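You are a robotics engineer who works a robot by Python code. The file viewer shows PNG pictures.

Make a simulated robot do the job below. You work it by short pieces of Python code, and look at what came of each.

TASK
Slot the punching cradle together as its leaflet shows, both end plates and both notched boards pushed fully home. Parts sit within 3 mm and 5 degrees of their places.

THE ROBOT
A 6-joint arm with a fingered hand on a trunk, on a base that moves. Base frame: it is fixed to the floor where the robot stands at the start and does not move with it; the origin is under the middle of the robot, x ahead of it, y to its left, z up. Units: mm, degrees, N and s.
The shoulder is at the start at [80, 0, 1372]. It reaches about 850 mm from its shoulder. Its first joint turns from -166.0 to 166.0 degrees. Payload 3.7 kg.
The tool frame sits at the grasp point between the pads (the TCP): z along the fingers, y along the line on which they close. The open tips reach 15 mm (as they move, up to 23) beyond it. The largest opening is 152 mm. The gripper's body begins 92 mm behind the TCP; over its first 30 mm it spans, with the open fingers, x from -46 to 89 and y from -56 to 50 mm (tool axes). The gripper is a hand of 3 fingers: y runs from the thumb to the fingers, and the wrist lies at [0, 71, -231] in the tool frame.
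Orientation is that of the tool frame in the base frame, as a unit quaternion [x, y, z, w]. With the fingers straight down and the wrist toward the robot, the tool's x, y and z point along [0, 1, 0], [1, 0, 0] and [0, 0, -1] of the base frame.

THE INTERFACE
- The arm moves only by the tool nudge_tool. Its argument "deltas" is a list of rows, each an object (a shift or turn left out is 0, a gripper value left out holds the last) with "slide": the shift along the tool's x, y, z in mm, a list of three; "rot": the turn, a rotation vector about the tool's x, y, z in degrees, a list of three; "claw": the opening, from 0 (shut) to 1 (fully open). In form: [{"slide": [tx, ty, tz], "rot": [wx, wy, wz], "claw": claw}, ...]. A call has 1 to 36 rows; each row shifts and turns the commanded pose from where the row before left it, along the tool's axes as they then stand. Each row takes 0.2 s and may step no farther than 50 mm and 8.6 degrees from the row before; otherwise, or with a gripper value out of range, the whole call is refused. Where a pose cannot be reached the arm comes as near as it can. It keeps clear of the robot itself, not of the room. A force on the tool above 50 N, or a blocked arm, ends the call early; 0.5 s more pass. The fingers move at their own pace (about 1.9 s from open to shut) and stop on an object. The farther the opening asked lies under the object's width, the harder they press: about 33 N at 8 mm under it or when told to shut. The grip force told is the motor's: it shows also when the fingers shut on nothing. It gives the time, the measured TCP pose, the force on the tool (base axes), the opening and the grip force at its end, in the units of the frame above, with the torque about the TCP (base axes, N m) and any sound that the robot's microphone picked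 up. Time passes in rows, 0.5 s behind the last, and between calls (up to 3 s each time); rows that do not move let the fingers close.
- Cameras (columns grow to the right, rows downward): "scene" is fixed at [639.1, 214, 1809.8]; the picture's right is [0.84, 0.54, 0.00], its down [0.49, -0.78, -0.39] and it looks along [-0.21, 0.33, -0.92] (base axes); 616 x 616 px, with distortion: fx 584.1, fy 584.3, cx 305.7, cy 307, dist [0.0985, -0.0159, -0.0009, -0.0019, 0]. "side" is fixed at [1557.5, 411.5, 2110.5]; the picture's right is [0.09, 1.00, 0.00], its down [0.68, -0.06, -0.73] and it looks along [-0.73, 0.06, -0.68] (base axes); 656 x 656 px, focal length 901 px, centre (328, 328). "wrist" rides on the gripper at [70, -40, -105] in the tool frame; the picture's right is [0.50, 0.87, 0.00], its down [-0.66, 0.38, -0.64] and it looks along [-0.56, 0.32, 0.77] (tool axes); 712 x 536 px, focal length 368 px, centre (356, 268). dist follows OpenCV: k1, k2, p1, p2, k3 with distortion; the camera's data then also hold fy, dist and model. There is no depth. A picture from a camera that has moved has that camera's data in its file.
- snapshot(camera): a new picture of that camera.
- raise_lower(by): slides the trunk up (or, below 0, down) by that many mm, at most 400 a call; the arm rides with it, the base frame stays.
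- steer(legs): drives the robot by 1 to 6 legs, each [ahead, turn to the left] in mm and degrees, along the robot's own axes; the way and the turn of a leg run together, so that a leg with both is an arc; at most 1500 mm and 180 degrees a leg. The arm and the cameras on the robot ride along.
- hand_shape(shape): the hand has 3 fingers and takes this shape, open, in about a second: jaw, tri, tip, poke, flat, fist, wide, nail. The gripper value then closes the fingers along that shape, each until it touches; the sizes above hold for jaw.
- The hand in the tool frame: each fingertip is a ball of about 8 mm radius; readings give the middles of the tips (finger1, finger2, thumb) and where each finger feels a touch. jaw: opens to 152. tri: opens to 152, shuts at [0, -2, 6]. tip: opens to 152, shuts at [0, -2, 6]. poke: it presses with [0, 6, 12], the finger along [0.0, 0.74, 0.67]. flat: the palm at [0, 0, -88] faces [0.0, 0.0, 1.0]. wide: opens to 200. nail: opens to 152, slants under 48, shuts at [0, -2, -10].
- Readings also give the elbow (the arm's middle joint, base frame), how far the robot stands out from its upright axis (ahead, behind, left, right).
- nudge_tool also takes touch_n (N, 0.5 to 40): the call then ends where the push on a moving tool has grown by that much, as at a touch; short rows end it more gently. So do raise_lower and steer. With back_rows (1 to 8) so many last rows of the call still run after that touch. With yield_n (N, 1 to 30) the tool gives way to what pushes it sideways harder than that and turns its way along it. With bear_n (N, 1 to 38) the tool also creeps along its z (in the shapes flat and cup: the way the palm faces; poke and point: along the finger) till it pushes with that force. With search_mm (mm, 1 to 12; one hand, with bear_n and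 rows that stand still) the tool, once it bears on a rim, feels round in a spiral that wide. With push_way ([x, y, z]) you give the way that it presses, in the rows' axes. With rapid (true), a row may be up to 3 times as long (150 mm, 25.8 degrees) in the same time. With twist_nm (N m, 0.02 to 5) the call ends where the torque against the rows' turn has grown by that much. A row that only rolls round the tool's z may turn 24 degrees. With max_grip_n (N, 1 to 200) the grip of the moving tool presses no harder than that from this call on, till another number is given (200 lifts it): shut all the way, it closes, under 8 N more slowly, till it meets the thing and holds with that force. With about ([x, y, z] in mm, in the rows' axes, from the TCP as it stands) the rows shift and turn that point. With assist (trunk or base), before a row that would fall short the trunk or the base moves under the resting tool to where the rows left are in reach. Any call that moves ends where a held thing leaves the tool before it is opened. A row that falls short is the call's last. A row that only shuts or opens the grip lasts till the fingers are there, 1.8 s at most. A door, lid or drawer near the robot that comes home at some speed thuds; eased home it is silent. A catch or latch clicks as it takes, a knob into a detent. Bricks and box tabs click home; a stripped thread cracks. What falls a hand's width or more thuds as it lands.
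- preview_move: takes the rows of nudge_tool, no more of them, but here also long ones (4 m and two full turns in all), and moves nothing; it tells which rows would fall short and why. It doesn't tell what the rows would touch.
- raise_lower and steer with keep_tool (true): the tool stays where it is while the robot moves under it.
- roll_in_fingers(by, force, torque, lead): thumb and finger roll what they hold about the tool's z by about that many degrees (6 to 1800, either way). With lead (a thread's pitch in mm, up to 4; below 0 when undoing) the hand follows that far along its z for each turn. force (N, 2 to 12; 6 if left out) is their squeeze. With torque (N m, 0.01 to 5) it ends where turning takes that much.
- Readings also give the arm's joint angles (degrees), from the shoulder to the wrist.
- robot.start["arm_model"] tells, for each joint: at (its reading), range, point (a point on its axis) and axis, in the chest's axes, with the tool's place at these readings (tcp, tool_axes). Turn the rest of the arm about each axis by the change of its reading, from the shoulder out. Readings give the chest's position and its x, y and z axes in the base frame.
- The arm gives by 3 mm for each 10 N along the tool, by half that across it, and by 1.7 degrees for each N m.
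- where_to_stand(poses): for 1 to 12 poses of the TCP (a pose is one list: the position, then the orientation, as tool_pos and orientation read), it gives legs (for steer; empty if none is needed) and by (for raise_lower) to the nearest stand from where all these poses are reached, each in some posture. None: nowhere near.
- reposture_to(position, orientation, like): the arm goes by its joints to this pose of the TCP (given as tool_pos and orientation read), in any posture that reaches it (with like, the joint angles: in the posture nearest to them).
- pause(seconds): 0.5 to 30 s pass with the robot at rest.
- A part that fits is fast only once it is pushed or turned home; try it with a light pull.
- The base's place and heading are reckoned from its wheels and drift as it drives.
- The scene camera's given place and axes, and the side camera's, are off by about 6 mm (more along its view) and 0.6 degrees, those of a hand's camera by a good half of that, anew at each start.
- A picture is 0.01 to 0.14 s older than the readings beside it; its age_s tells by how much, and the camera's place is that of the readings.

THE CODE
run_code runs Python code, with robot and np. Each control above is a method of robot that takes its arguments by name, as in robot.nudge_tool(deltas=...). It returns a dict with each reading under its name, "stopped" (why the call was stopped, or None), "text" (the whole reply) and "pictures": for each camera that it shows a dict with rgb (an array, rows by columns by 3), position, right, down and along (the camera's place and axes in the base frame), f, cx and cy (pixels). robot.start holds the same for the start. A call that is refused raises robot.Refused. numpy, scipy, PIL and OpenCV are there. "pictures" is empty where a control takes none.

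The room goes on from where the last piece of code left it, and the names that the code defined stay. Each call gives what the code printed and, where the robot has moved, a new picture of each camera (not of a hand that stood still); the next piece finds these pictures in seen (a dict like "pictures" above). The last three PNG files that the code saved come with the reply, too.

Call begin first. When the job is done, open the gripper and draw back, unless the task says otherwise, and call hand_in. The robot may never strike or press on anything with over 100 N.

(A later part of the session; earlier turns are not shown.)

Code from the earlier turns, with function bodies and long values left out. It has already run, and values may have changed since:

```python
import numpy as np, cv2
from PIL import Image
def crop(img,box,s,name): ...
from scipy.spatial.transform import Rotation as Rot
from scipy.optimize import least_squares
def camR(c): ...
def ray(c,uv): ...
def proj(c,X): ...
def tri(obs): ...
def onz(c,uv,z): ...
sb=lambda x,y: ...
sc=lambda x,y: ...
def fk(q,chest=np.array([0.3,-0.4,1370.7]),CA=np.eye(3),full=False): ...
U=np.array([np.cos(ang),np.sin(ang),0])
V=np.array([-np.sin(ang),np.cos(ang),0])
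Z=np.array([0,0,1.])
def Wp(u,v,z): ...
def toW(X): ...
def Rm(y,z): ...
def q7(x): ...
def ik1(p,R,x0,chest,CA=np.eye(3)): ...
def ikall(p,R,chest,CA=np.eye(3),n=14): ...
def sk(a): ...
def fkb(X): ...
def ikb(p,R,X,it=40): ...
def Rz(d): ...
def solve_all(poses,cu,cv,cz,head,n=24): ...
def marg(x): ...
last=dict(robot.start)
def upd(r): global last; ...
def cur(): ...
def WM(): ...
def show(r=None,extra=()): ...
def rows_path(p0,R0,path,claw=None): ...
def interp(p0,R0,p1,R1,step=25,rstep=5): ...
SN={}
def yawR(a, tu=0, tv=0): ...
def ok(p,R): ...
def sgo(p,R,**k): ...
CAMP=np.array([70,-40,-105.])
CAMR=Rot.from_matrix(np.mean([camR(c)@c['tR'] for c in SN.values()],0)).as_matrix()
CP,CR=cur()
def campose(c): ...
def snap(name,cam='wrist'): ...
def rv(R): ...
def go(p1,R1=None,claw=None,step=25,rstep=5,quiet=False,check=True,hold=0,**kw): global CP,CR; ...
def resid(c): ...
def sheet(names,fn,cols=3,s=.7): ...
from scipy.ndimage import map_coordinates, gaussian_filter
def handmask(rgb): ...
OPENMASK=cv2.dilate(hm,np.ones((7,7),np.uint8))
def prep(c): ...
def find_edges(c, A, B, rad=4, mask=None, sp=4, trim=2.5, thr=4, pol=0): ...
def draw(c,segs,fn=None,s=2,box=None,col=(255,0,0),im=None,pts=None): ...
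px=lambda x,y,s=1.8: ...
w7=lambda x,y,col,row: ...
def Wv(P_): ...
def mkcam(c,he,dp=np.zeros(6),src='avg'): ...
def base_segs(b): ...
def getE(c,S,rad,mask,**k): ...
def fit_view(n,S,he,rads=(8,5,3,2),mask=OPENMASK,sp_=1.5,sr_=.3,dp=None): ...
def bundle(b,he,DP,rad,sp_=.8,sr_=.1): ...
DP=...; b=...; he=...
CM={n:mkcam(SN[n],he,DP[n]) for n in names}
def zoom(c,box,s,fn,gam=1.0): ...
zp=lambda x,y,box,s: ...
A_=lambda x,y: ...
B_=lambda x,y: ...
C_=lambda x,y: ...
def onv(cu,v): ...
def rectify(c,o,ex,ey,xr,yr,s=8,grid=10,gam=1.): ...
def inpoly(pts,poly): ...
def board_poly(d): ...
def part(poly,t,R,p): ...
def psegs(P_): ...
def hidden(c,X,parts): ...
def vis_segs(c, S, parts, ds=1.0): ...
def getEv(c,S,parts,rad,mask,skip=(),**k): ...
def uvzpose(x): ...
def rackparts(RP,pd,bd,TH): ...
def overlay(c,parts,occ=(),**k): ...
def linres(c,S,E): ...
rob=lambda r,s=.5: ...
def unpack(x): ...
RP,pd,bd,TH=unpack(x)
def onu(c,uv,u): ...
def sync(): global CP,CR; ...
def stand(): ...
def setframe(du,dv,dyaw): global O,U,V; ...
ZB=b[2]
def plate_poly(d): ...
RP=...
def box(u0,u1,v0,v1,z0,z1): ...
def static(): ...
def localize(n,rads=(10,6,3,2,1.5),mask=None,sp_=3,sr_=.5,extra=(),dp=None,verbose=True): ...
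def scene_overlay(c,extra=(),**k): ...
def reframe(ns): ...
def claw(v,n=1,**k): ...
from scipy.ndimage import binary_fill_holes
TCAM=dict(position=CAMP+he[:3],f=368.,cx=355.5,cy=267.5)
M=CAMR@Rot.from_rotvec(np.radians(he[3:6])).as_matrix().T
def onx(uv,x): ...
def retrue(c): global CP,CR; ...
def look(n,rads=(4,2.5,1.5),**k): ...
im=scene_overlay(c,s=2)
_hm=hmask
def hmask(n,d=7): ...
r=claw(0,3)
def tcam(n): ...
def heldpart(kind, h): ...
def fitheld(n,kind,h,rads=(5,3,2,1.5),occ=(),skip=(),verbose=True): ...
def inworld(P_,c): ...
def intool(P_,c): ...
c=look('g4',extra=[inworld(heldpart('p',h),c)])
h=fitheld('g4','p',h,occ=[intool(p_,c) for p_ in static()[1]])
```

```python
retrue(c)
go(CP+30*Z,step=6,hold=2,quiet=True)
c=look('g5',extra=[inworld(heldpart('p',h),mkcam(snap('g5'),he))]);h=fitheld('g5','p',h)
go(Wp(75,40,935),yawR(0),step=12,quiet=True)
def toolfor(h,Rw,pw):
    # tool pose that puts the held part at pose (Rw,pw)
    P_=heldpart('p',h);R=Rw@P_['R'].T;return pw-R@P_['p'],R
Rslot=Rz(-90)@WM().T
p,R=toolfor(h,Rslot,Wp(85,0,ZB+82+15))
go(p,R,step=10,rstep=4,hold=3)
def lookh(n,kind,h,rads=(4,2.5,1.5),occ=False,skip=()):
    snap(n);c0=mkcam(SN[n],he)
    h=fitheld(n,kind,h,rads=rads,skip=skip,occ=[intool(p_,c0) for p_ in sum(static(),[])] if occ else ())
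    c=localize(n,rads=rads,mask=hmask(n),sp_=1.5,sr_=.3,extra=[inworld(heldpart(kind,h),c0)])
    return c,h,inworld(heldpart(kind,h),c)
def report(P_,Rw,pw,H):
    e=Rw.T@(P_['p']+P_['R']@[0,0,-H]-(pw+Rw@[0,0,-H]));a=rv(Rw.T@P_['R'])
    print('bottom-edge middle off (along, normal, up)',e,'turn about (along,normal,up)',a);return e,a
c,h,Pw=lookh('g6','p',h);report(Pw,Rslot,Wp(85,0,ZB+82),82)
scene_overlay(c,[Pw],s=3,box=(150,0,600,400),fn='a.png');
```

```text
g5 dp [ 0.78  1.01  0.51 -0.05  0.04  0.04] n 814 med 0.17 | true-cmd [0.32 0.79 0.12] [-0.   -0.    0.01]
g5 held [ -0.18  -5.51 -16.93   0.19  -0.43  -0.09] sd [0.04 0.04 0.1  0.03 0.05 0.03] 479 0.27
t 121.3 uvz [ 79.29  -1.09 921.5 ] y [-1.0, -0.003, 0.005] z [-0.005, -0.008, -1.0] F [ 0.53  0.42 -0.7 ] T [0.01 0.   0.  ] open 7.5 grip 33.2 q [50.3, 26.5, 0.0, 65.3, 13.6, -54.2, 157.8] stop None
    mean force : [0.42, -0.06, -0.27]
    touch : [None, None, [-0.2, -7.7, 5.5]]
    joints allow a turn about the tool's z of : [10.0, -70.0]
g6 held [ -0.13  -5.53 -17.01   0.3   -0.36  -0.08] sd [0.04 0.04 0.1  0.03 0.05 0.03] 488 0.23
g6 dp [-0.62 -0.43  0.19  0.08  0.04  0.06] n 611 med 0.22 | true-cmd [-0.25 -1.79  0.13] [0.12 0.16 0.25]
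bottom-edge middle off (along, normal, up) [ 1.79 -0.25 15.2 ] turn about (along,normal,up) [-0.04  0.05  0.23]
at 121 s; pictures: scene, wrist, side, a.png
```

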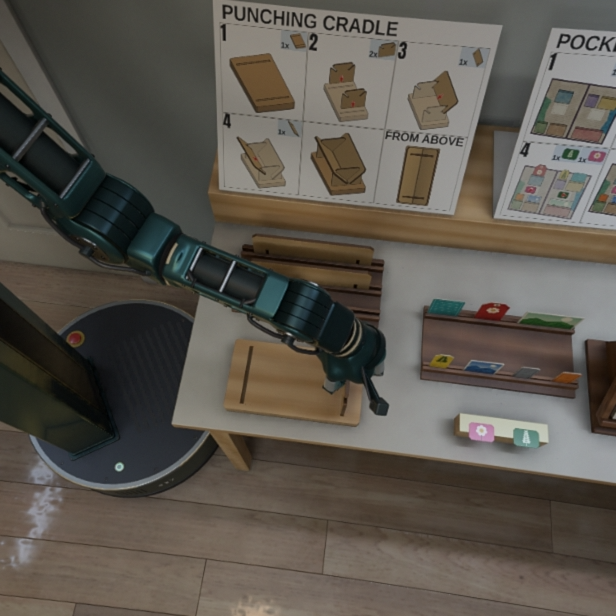

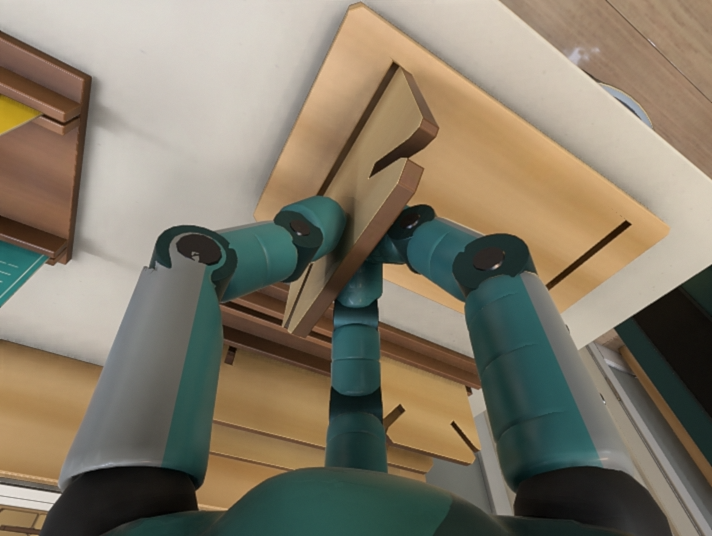

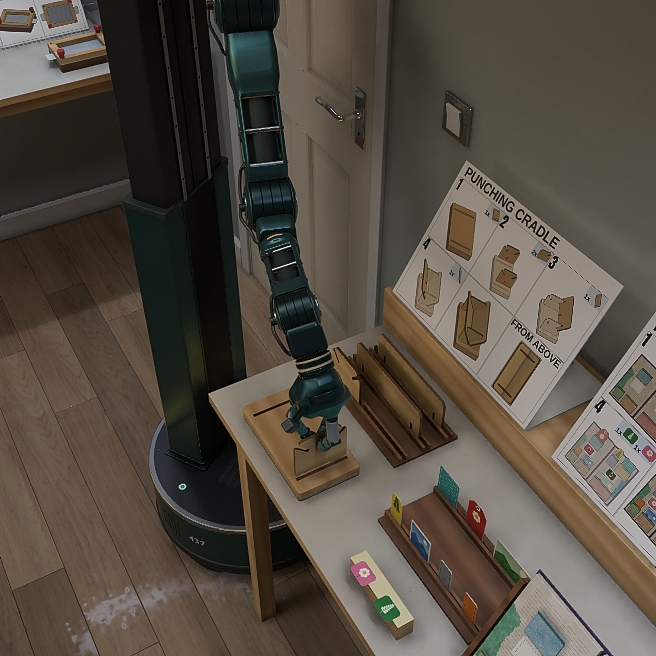

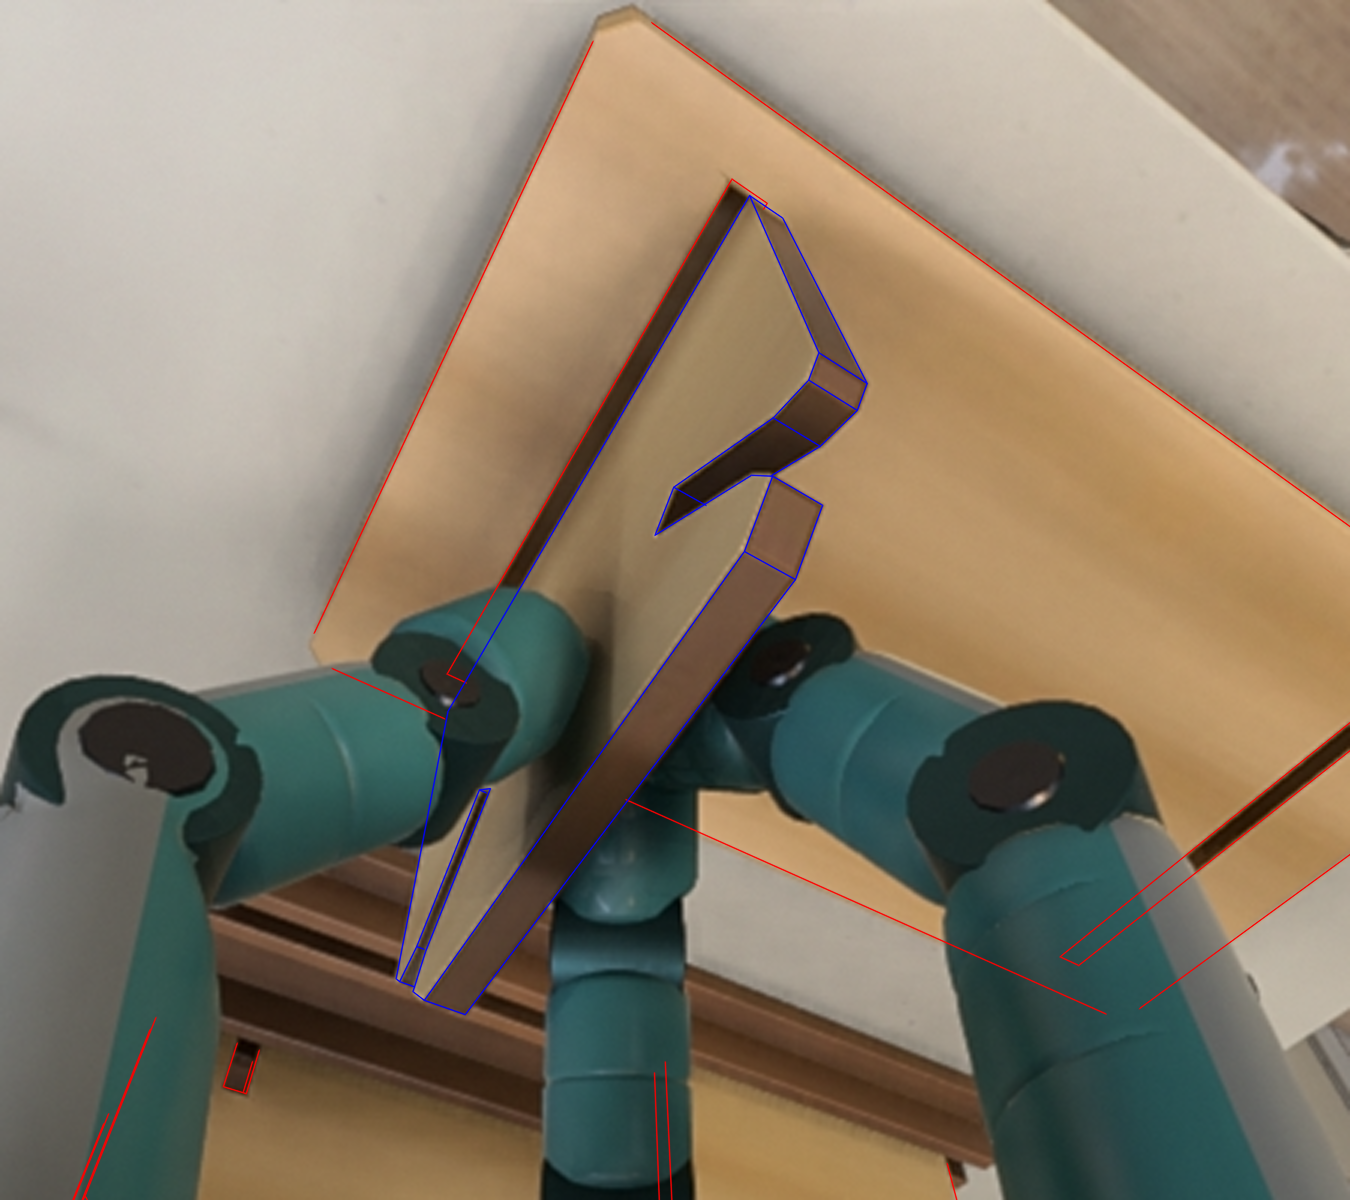

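```python
cnt=[0]
def nm(p='s'):
    cnt[0]+=1;return '%s%d'%(p,cnt[0])
def servo(kind,h,c,Rw,pw,H,n=3,tol=.15,rt=.12,rads=(2.5,1.5),**k):
    for i in range(n):
        retrue(c);p,R=toolfor(h,Rw,pw);go(p,R,step=5,rstep=2,hold=3,quiet=True,**k)
        if last['stopped']: show()
        c,h,Pw=lookh(nm(),kind,h,rads=rads);e,a=report(Pw,Rw,pw,H)
        if last['stopped'] or(np.abs(e[:2]).max()<tol and np.abs(a).max()<rt): break
    return c,h,Pw
c,h,Pw=servo('p',h,c,Rslot,Wp(85,0,ZB+82+3),82,n=4)
scene_overlay(c,[Pw],s=6,box=(290,40,470,240),fn='a.png');zoom(c,(290,40,470,240),6,'b.png');show()
```

```text
s1 held [ -0.25  -5.62 -17.34   0.27   0.02  -0.16] sd [0.04 0.04 0.1  0.03 0.05 0.03] 491 0.22
s1 dp [-0.6   0.95  0.59 -0.04 -0.12  0.06] n 567 med 0.23 | true-cmd [0.05 0.12 0.84] [-0.06 -0.11 -0.26]
bottom-edge middle off (along, normal, up) [0.4  0.22 1.18] turn about (along,normal,up) [ 0.08 -0.44 -0.18]
s2 held [ -0.44  -5.73 -17.37   0.04   0.38  -0.15] sd [0.04 0.04 0.1  0.03 0.05 0.03] 484 0.21
s2 dp [-0.38  0.09  0.65  0.04 -0.06 -0.16] n 561 med 0.22 | true-cmd [ 0.36 -0.62  1.13] [ 0.03 -0.12 -0.31]
bottom-edge middle off (along, normal, up) [0.95 0.28 1.18] turn about (along,normal,up) [-0.11 -0.33 -0.31]
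s3 held [ -0.59  -5.65 -17.42   0.23   0.81   0.12] sd [0.04 0.04 0.1  0.03 0.05 0.03] 492 0.2
s3 dp [-0.56  0.1   0.53  0.08 -0.06 -0.06] n 552 med 0.21 | true-cmd [-0.01 -0.45  1.11] [ 0.02 -0.08  0.07]
bottom-edge middle off (along, normal, up) [0.89 0.26 1.17] turn about (along,normal,up) [ 0.26 -0.41 -0.21]
s4 held [ -0.67  -5.64 -17.43   0.25   1.06   0.41] sd [0.04 0.04 0.1  0.03 0.05 0.03] 487 0.21
s4 dp [-0.78  0.4   0.79  0.12 -0.09 -0.08] n 530 med 0.21 | true-cmd [ 0.18 -0.45  1.11] [-0.14 -0.07  0.15]
bottom-edge middle off (along, normal, up) [0.87 0.28 1.13] turn about (along,normal,up) [ 0.09 -0.39 -0.14]
t 125.3 uvz [ 79.55  -0.99 909.7 ] y [-1.0, -0.006, 0.004] z [-0.004, 0.009, -1.0] F [ 0.78 -0.7   7.1 ] T [-0.06 -0.06 -0.05] open 7.5 grip 32.8 q [50.5, 27.2, 0.0, 61.4, 15.5, -51.5, 156.3] stop None
    mean force : [-0.17, 0.11, 7.43]
    touch : [None, None, [0.3, -7.5, 5.2]]
    joints allow a turn about the tool's z of : [10.0, -60.0]
at 125 s; pictures: scene, wrist, side, a.png, b.png
```

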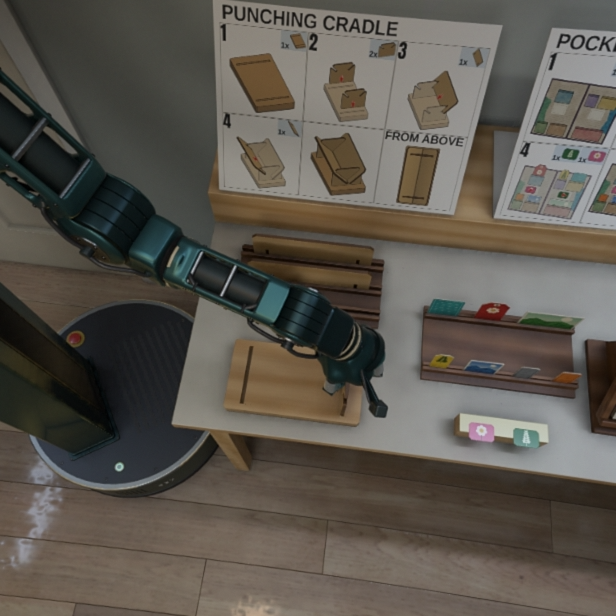

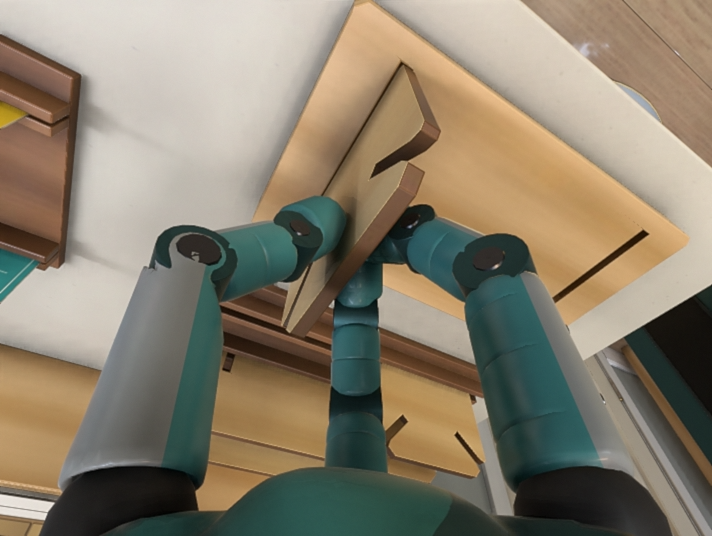

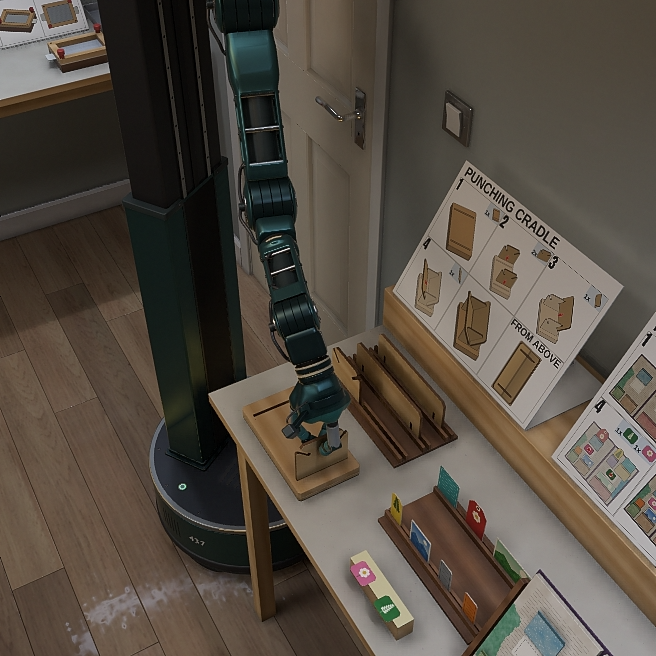

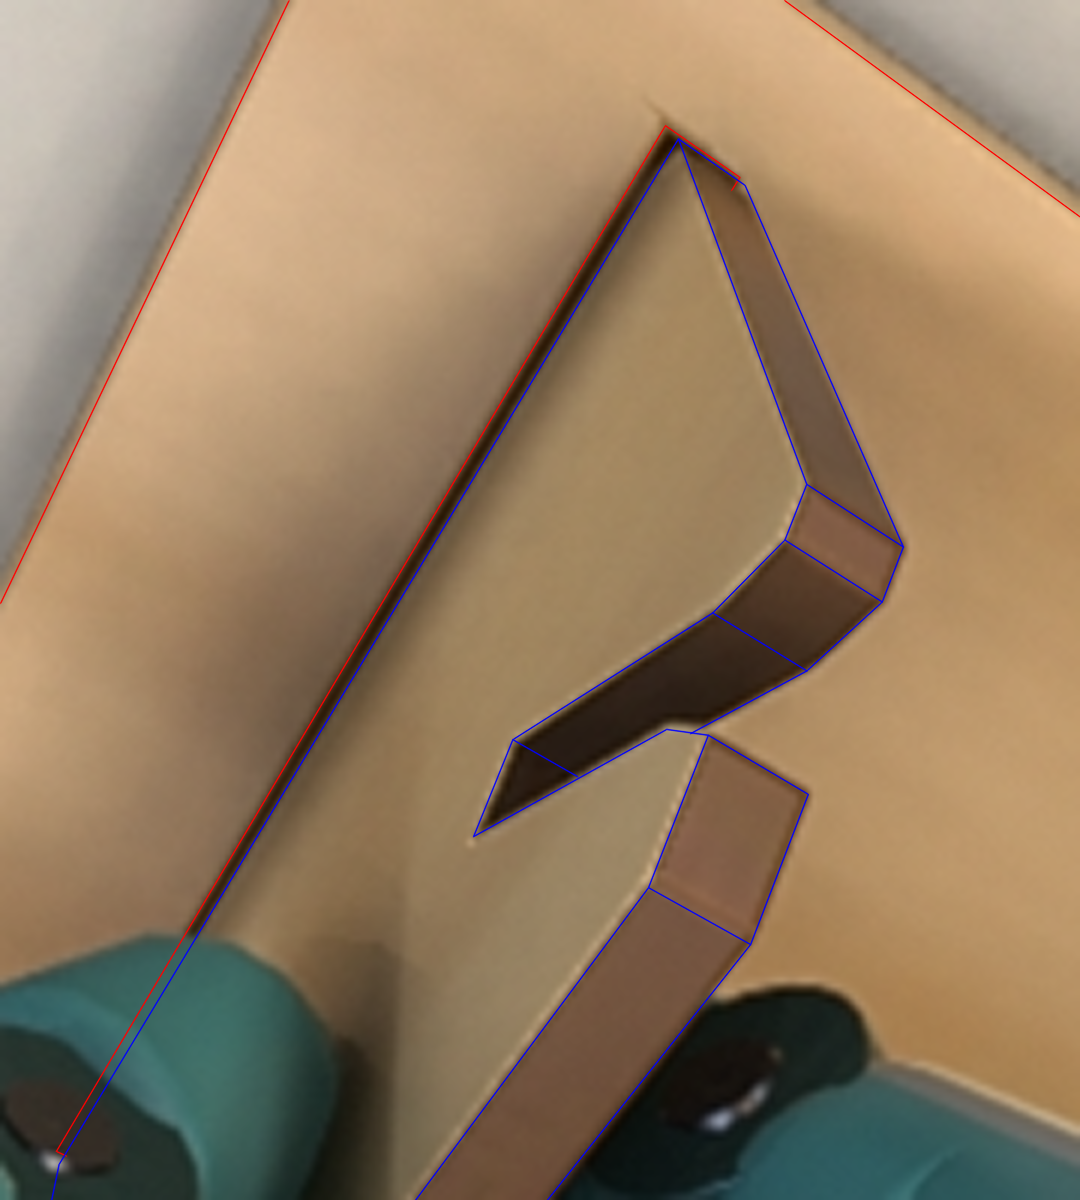

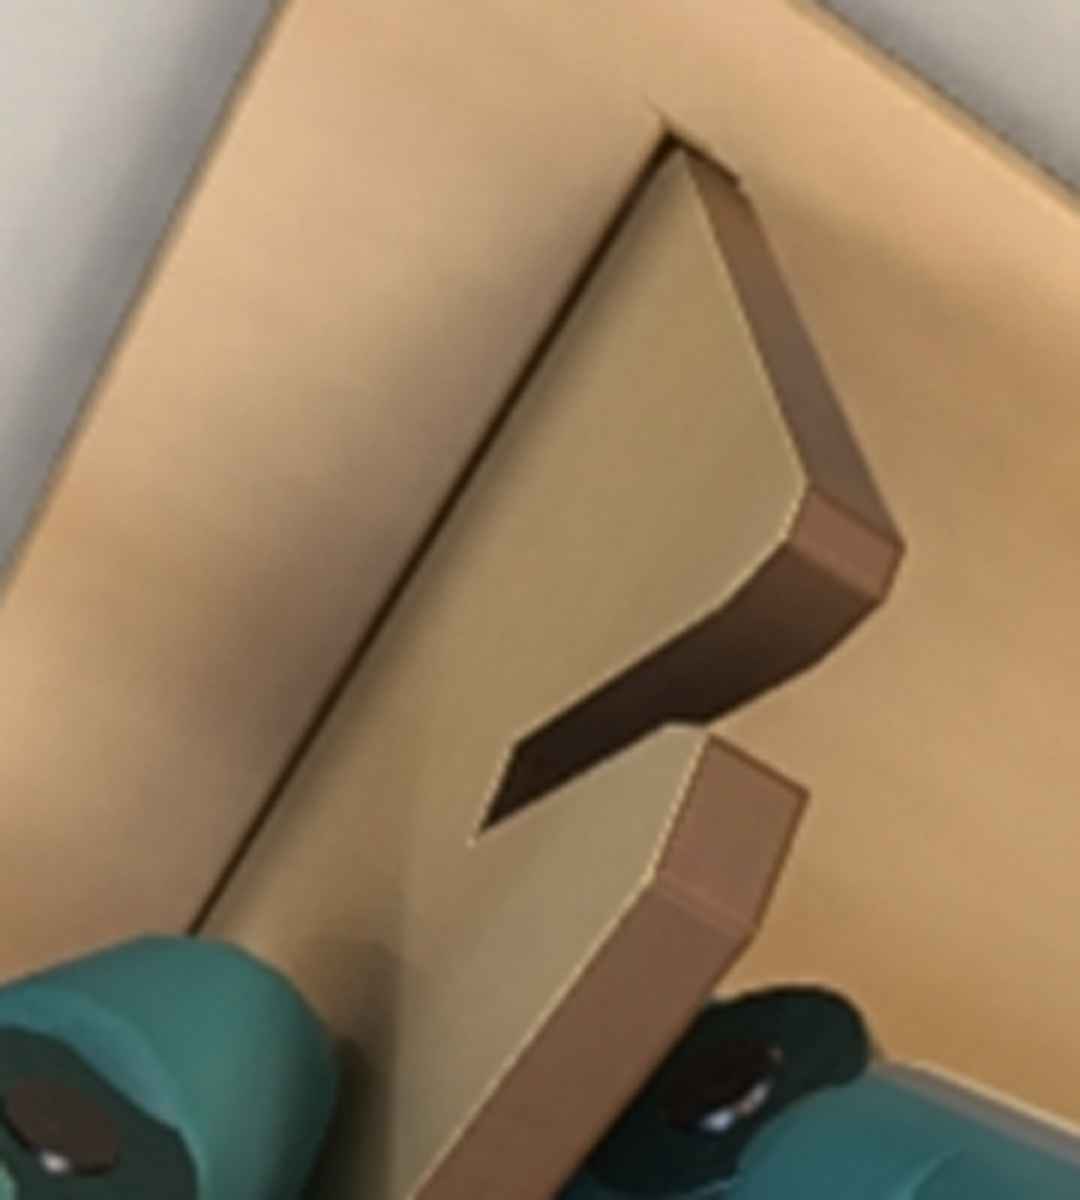

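```python
go(CP+6*Z,step=3,hold=3)
n=nm();snap(n)
for H in(82,84,86,88):
    pd[8]=H;print('H',H);h_=fitheld('g6','p',[-.13,-5.53,-17,.3,-.36,-.08],rads=(2.5,1.5));h_=fitheld(n,'p',h,rads=(2.5,1.5))
pd[8]=86
c,h,Pw=lookh(n,'p',h);report(Pw,Rslot,Wp(85,0,ZB+86),86)
scene_overlay(c,[Pw],s=6,box=(290,40,470,240),fn='a.png');zoom(c,(290,40,470,240),6,'b.png');
```

```text
t 126.4 uvz [ 78.89   0.42 911.9 ] y [-1.0, -0.007, 0.011] z [-0.011, 0.014, -1.0] F [ 0.19 -0.31 -0.9 ] T [-0.01 -0.   -0.02] open 7.2 grip 32.8 q [50.5, 27.0, 0.0, 62.3, 15.4, -52.5, 156.5] stop None
    mean force : [0.16, 0.06, -0.53]
    touch : [None, None, [0.5, -7.4, 5.4]]
    joints allow a turn about the tool's z of : [10.0, -60.0]
H 82
g6 held [ -0.13  -5.53 -17.01   0.3   -0.36  -0.08] sd [0.04 0.04 0.1  0.03 0.05 0.03] 488 0.23
s5 held [ -0.41  -5.58 -17.29   0.39   0.41  -0.08] sd [0.04 0.04 0.1  0.03 0.05 0.03] 480 0.2
H 84
g6 held [ -0.11  -5.55 -16.97   0.04  -0.54  -0.03] sd [0.04 0.04 0.1  0.03 0.05 0.03] 491 0.18
s5 held [ -0.35  -5.59 -17.22   0.12   0.14  -0.  ] sd [0.04 0.04 0.1  0.03 0.05 0.03] 485 0.18
H 86
g6 held [ -0.09  -5.59 -17.01  -0.23  -0.7    0.  ] sd [0.04 0.04 0.12 0.03 0.05 0.03] 492 0.16
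s5 held [ -0.32  -5.63 -17.24  -0.14  -0.04   0.05] sd [0.04 0.04 0.12 0.03 0.05 0.03] 486 0.16
H 88
g6 held [  0.13  -5.85 -17.78  -0.55  -0.94   0.  ] sd [0.04 0.04 0.1  0.02 0.05 0.03] 497 0.15
s5 held [ -0.15  -5.85 -17.89  -0.45  -0.27   0.05] sd [0.05 0.06 0.18 0.03 0.05 0.03] 487 0.15
s5 held [ -0.29  -5.65 -17.3   -0.15  -0.07   0.05] sd [0.04 0.04 0.13 0.03 0.05 0.03] 492 0.17
s5 dp [-1.05  0.3   0.2   0.03 -0.03  0.13] n 596 med 0.21 | true-cmd [-0.6   1.09 -3.47] [0.02 0.37 0.41]
bottom-edge middle off (along, normal, up) [-2.16 -1.63  1.39] turn about (along,normal,up) [-0.75  0.89  0.48]
at 126 s; pictures: scene, wrist, side, a.png, b.png
```

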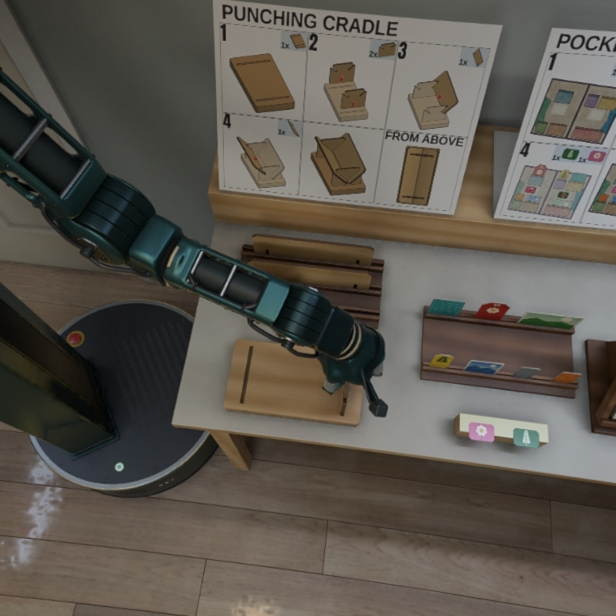

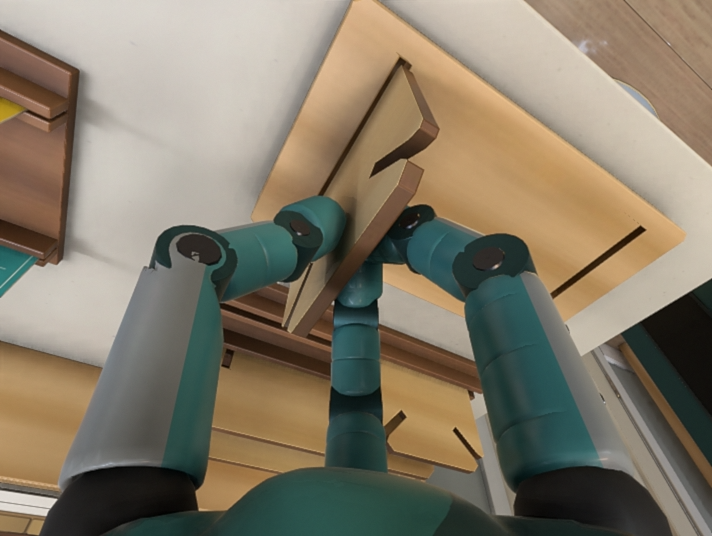

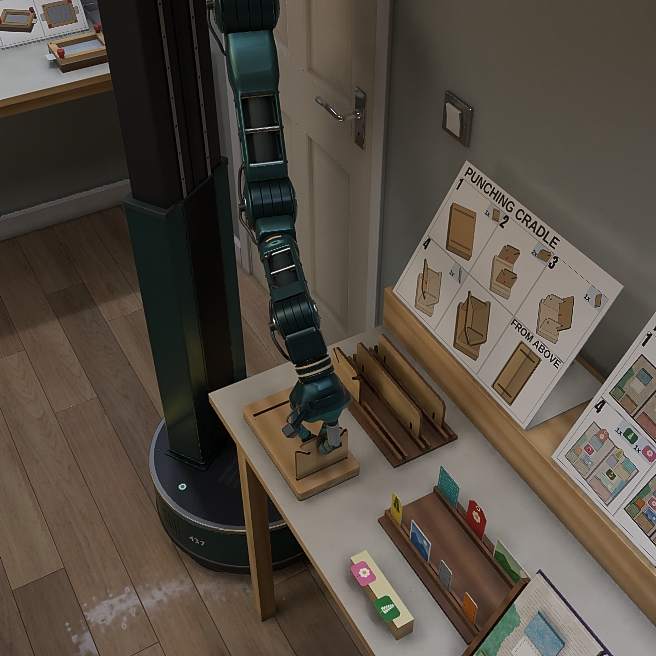

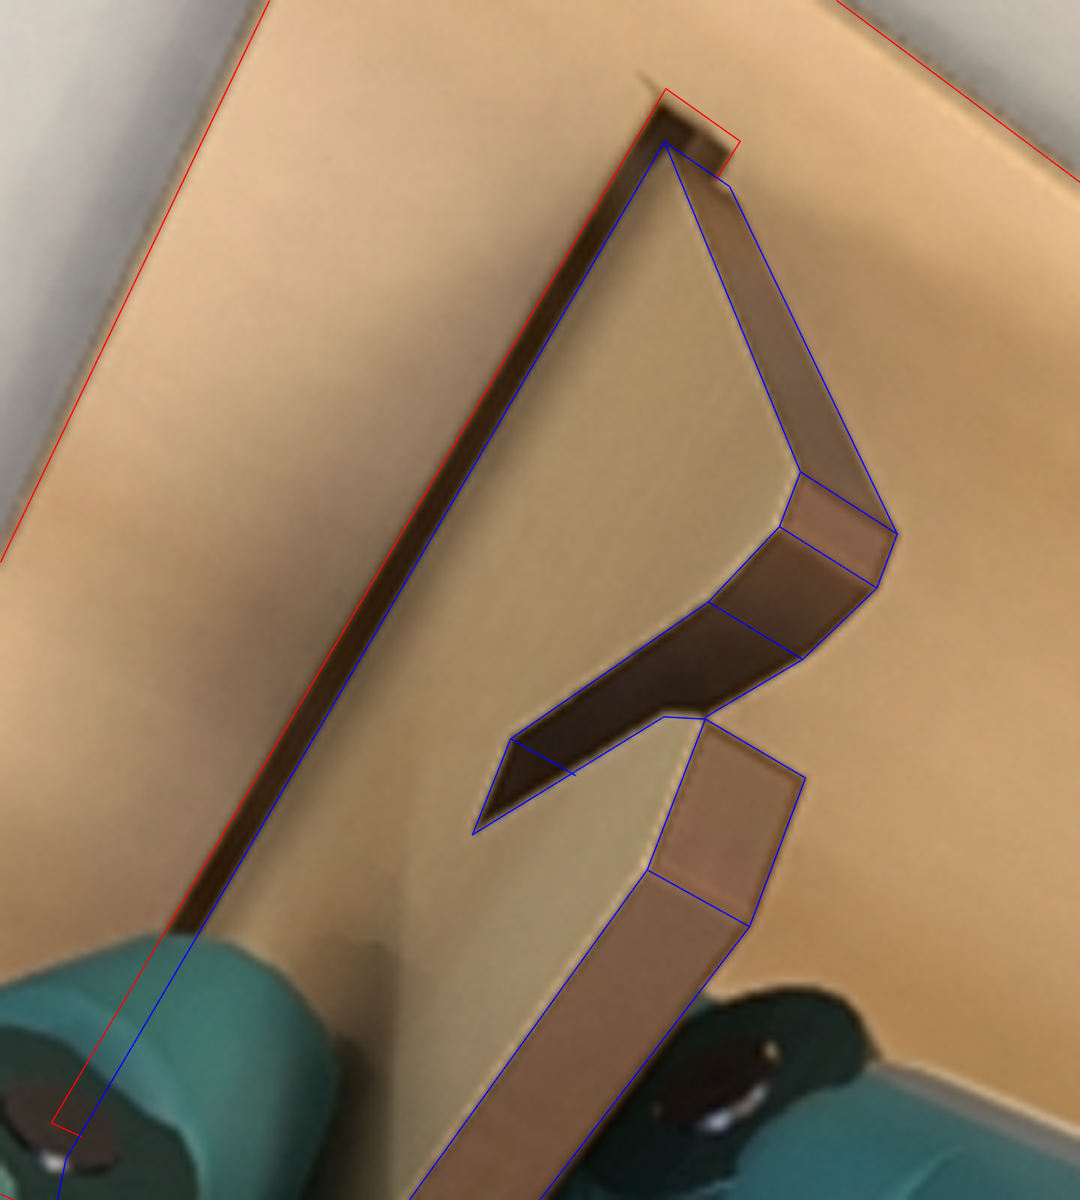

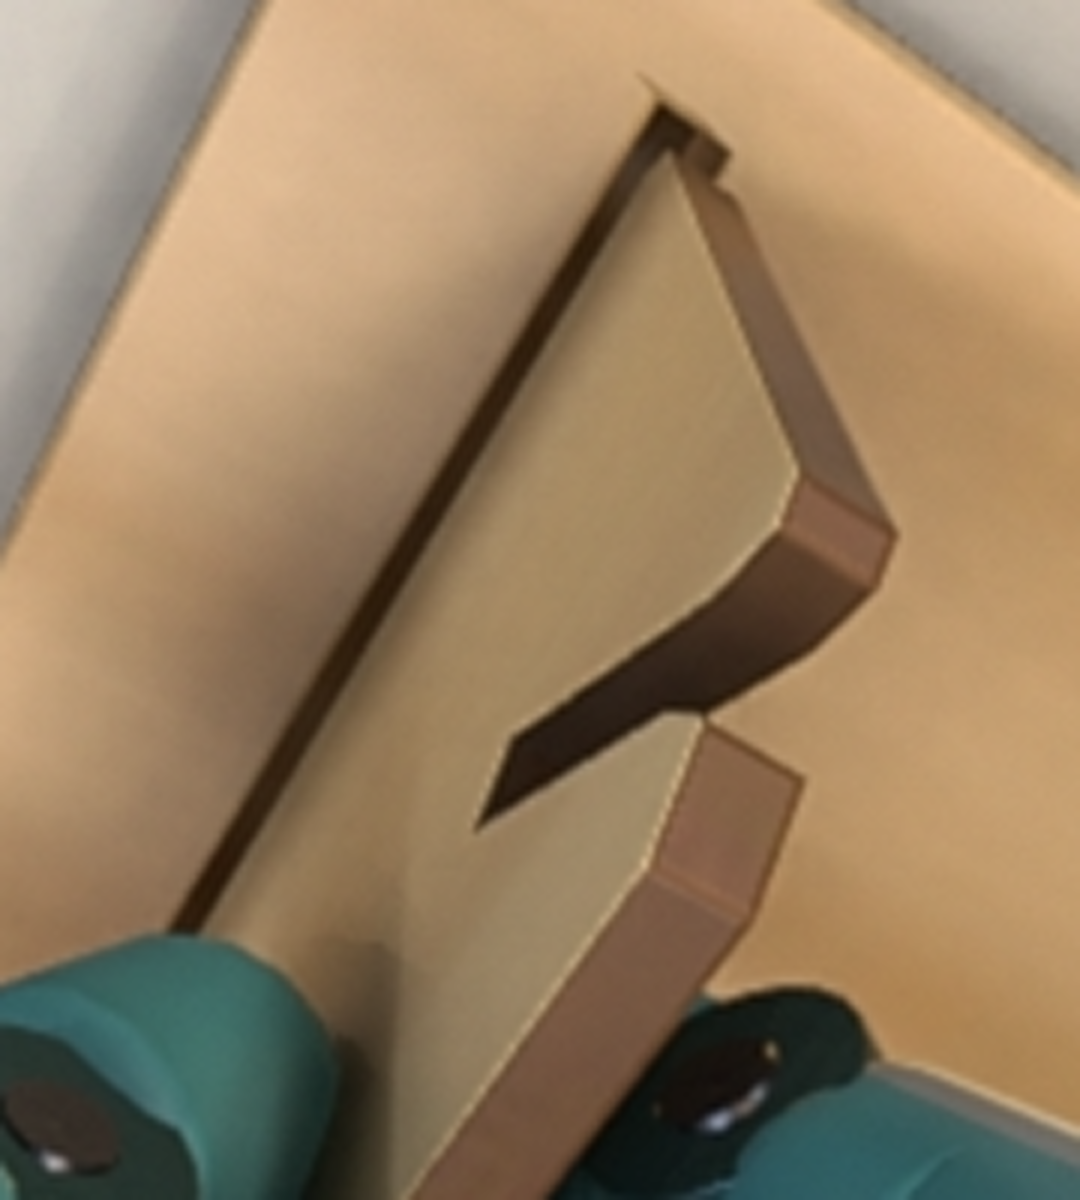

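```python
ims=[]
for n_ in['y0','y1','y2',n]:
    cc=CM[n_]
    if n_[0]=='y': cc=localize(n_,rads=(2,1.5),dp=DP[n_],verbose=False) 
    ims.append(np.hstack([rectify(cc,Wp(85,0,ZB),-V,U,(40,68),(-8,8),s=22,grid=2),rectify(cc,Wp(85,0,ZB),-V,U,(-68,-40),(-8,8),s=22,grid=2)]))
Image.fromarray(np.vstack(ims)).save('a.png');print(b)
```

```text
[  0.     0.   841.67   0.   170.29   6.52 103.08 230.21 123.96]
at 126 s; pictures: a.png
```

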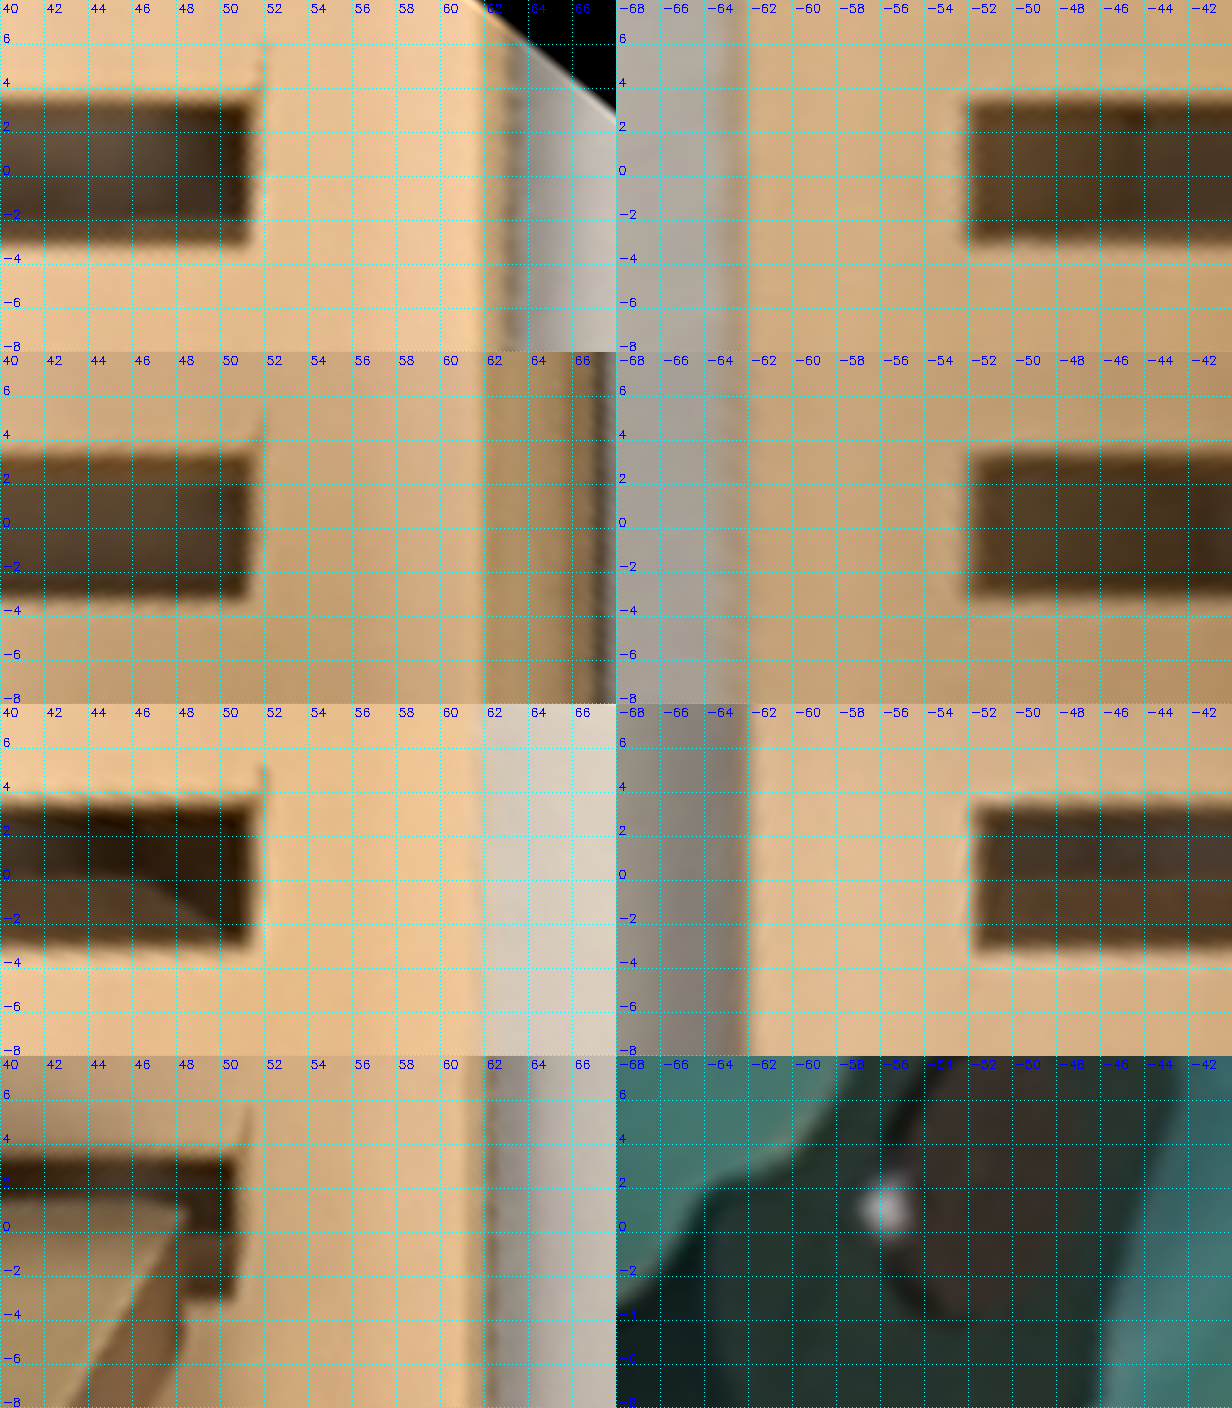

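```python
BT=22.
_bs=base_segs
def base_segs(b):
    S=_bs(b);return np.concatenate([S,S[[4,5,10,11]]-Z*BT])
def base_skip(c):
    S=base_segs(b);sk_=[]
    for i,j,nrm in((4,12,-U),(5,13,-V),(10,14,U),(11,15,V)):
        if (c['position']-S[i,0])@nrm<0: sk_.append(j);continue
        q=proj(c,[S[i].mean(0),*S[j]]);t=q[2]-q[1];t/=np.linalg.norm(t);d=q[0]-q[1]
        if abs(d[0]*t[1]-d[1]*t[0])<3.5: sk_.append(i)
    return sk_
def localize(n,rads=(10,6,3,2,1.5),mask=None,sp_=3,sr_=.5,extra=(),dp=None,verbose=True):
    ps,occ=static();S=np.concatenate([base_segs(b)]+[psegs(p_) for p_ in ps]);dp=np.zeros(6) if dp is None else dp
    mask=OPENMASK if mask is None else mask
    for rad in rads:
        c=mkcam(SN[n],he,dp);E=getEv(c,S,ps+occ+list(extra),rad,mask,skip=base_skip(c),trim=2,sp=3)
        E+=[e for e in E if e[0] in(2,3,8,9)]*3
        f=lambda x:np.r_[rob(linres(mkcam(SN[n],he,x),S,E),max(.5,rad/4)),x[:3]/sp_,x[3:]/sr_]
        dp=least_squares(f,dp,max_nfev=15).x
    c=mkcam(SN[n],he,dp);r=linres(c,S,E);DP[n]=dp;CM[n]=c;c['E']=E;c['S']=S
    if verbose: print(n,'dp',dp,'n',len(r),'med',round(float(np.median(abs(r))),2),'| true-cmd',WM()@(c['P']-SN[n]['cp']),WM()@rv(c['R']@SN[n]['cR'].T))
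    return c
for n_,i in(('y1',5),('y3',11),('g2',11),('g2',10)):
    cc=CM[n_];S=_bs(b)[i];ts=np.arange(14,30,.1);g=prep(cc).mean(0)
    pr=[]
    for t in ts:
        q=proj(cc,S[0]+(S[1]-S[0])*np.linspace(.6,.98,40)[:,None]-Z*t);pr.append(np.median(map_coordinates(g,[q[:,1],q[:,0]],order=1)))
    d=np.gradient(pr);print(n_,i,ts[np.argmax(abs(d))].round(1))
```

```text
y1 5 22.6
y3 11 23.5
g2 11 22.6
g2 10 23.9
at 126 s; pictures: none, as the robot has not moved
```

```python
BT=22.5
c=localize(n,rads=(2.5,1.5),mask=hmask(n),sp_=1.5,sr_=.3,extra=[Pw]);Pw=inworld(heldpart('p',h),c);report(Pw,Rslot,Wp(85,0,ZB+86),86)
c,h,Pw=servo('p',h,c,Rslot,Wp(85.1,0,ZB+86+3),86,n=4,tol=.2,rt=.2)
scene_overlay(c,[Pw],s=6,box=(290,40,470,240),fn='a.png');show()
```

```text
s5 dp [-0.19 -0.05  1.08 -0.15 -0.08  0.28] n 589 med 0.29 | true-cmd [ 0.26  0.74 -2.59] [-0.16  0.33  0.56]
bottom-edge middle off (along, normal, up) [-1.61 -0.72  2.27] turn about (along,normal,up) [-0.71  0.71  0.63]
s6 held [ -0.13  -5.84 -17.93  -0.21  -0.12  -0.  ] sd [0.04 0.04 0.1  0.02 0.05 0.03] 492 0.16
s6 dp [-1.12 -0.23  2.26 -0.23 -0.47 -0.01] n 592 med 0.22 | true-cmd [-1.06  0.06  1.28] [-0.11 -0.61 -0.45]
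bottom-edge middle off (along, normal, up) [ 0.18 -0.24  1.97] turn about (along,normal,up) [ 0.55 -0.05 -0.4 ]
s7 held [ -0.16  -5.78 -17.71  -0.27  -0.21   0.04] sd [0.04 0.05 0.14 0.03 0.05 0.03] 494 0.15
s7 dp [-0.32  0.18  1.4  -0.11 -0.14  0.05] n 526 med 0.25 | true-cmd [ 0.97 -0.15 -0.64] [0.03 0.25 0.18]
bottom-edge middle off (along, normal, up) [-0.07  0.51 -0.88] turn about (along,normal,up) [-0.32  0.12  0.14]
s8 held [ -0.06  -5.93 -18.21  -0.24  -0.17  -0.03] sd [0.04 0.04 0.12 0.03 0.05 0.03] 489 0.16
s8 dp [-0.69  0.21  2.44 -0.39 -0.63 -0.02] n 586 med 0.26 | true-cmd [-1.17  1.06  0.61] [-0.11 -0.05  0.08]
bottom-edge middle off (along, normal, up) [-0.78 -0.92  1.11] turn about (along,normal,up) [ 0.08 -0.15  0.15]
s9 held [ -0.17  -5.78 -17.68  -0.37  -0.24   0.03] sd [0.05 0.06 0.18 0.03 0.05 0.03] 497 0.15
s9 dp [ 0.12 -0.3   0.24 -0.08  0.04  0.21] n 519 med 0.23 | true-cmd [ 1.68 -0.8  -1.33] [0.1  0.48 0.4 ]
bottom-edge middle off (along, normal, up) [ 0.42  0.76 -1.9 ] turn about (along,normal,up) [-0.61  0.17  0.34]
t 130.0 uvz [ 79.76  -0.32 911.5 ] y [-1.0, -0.003, 0.003] z [-0.003, 0.001, -1.0] F [-0.14 -1.48 -0.3 ] T [-0.01  0.04  0.  ] open 7.2 grip 33.4 q [50.3, 26.9, 0.0, 62.0, 14.6, -51.5, 156.8] stop None
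    mean force : [-0.16, -0.06, -0.46]
    touch : [None, None, [0.1, -8.4, 6.4]]
    joints allow a turn about the tool's z of : [10.0, -60.0]
at 130 s; pictures: scene, wrist, side, a.png
```

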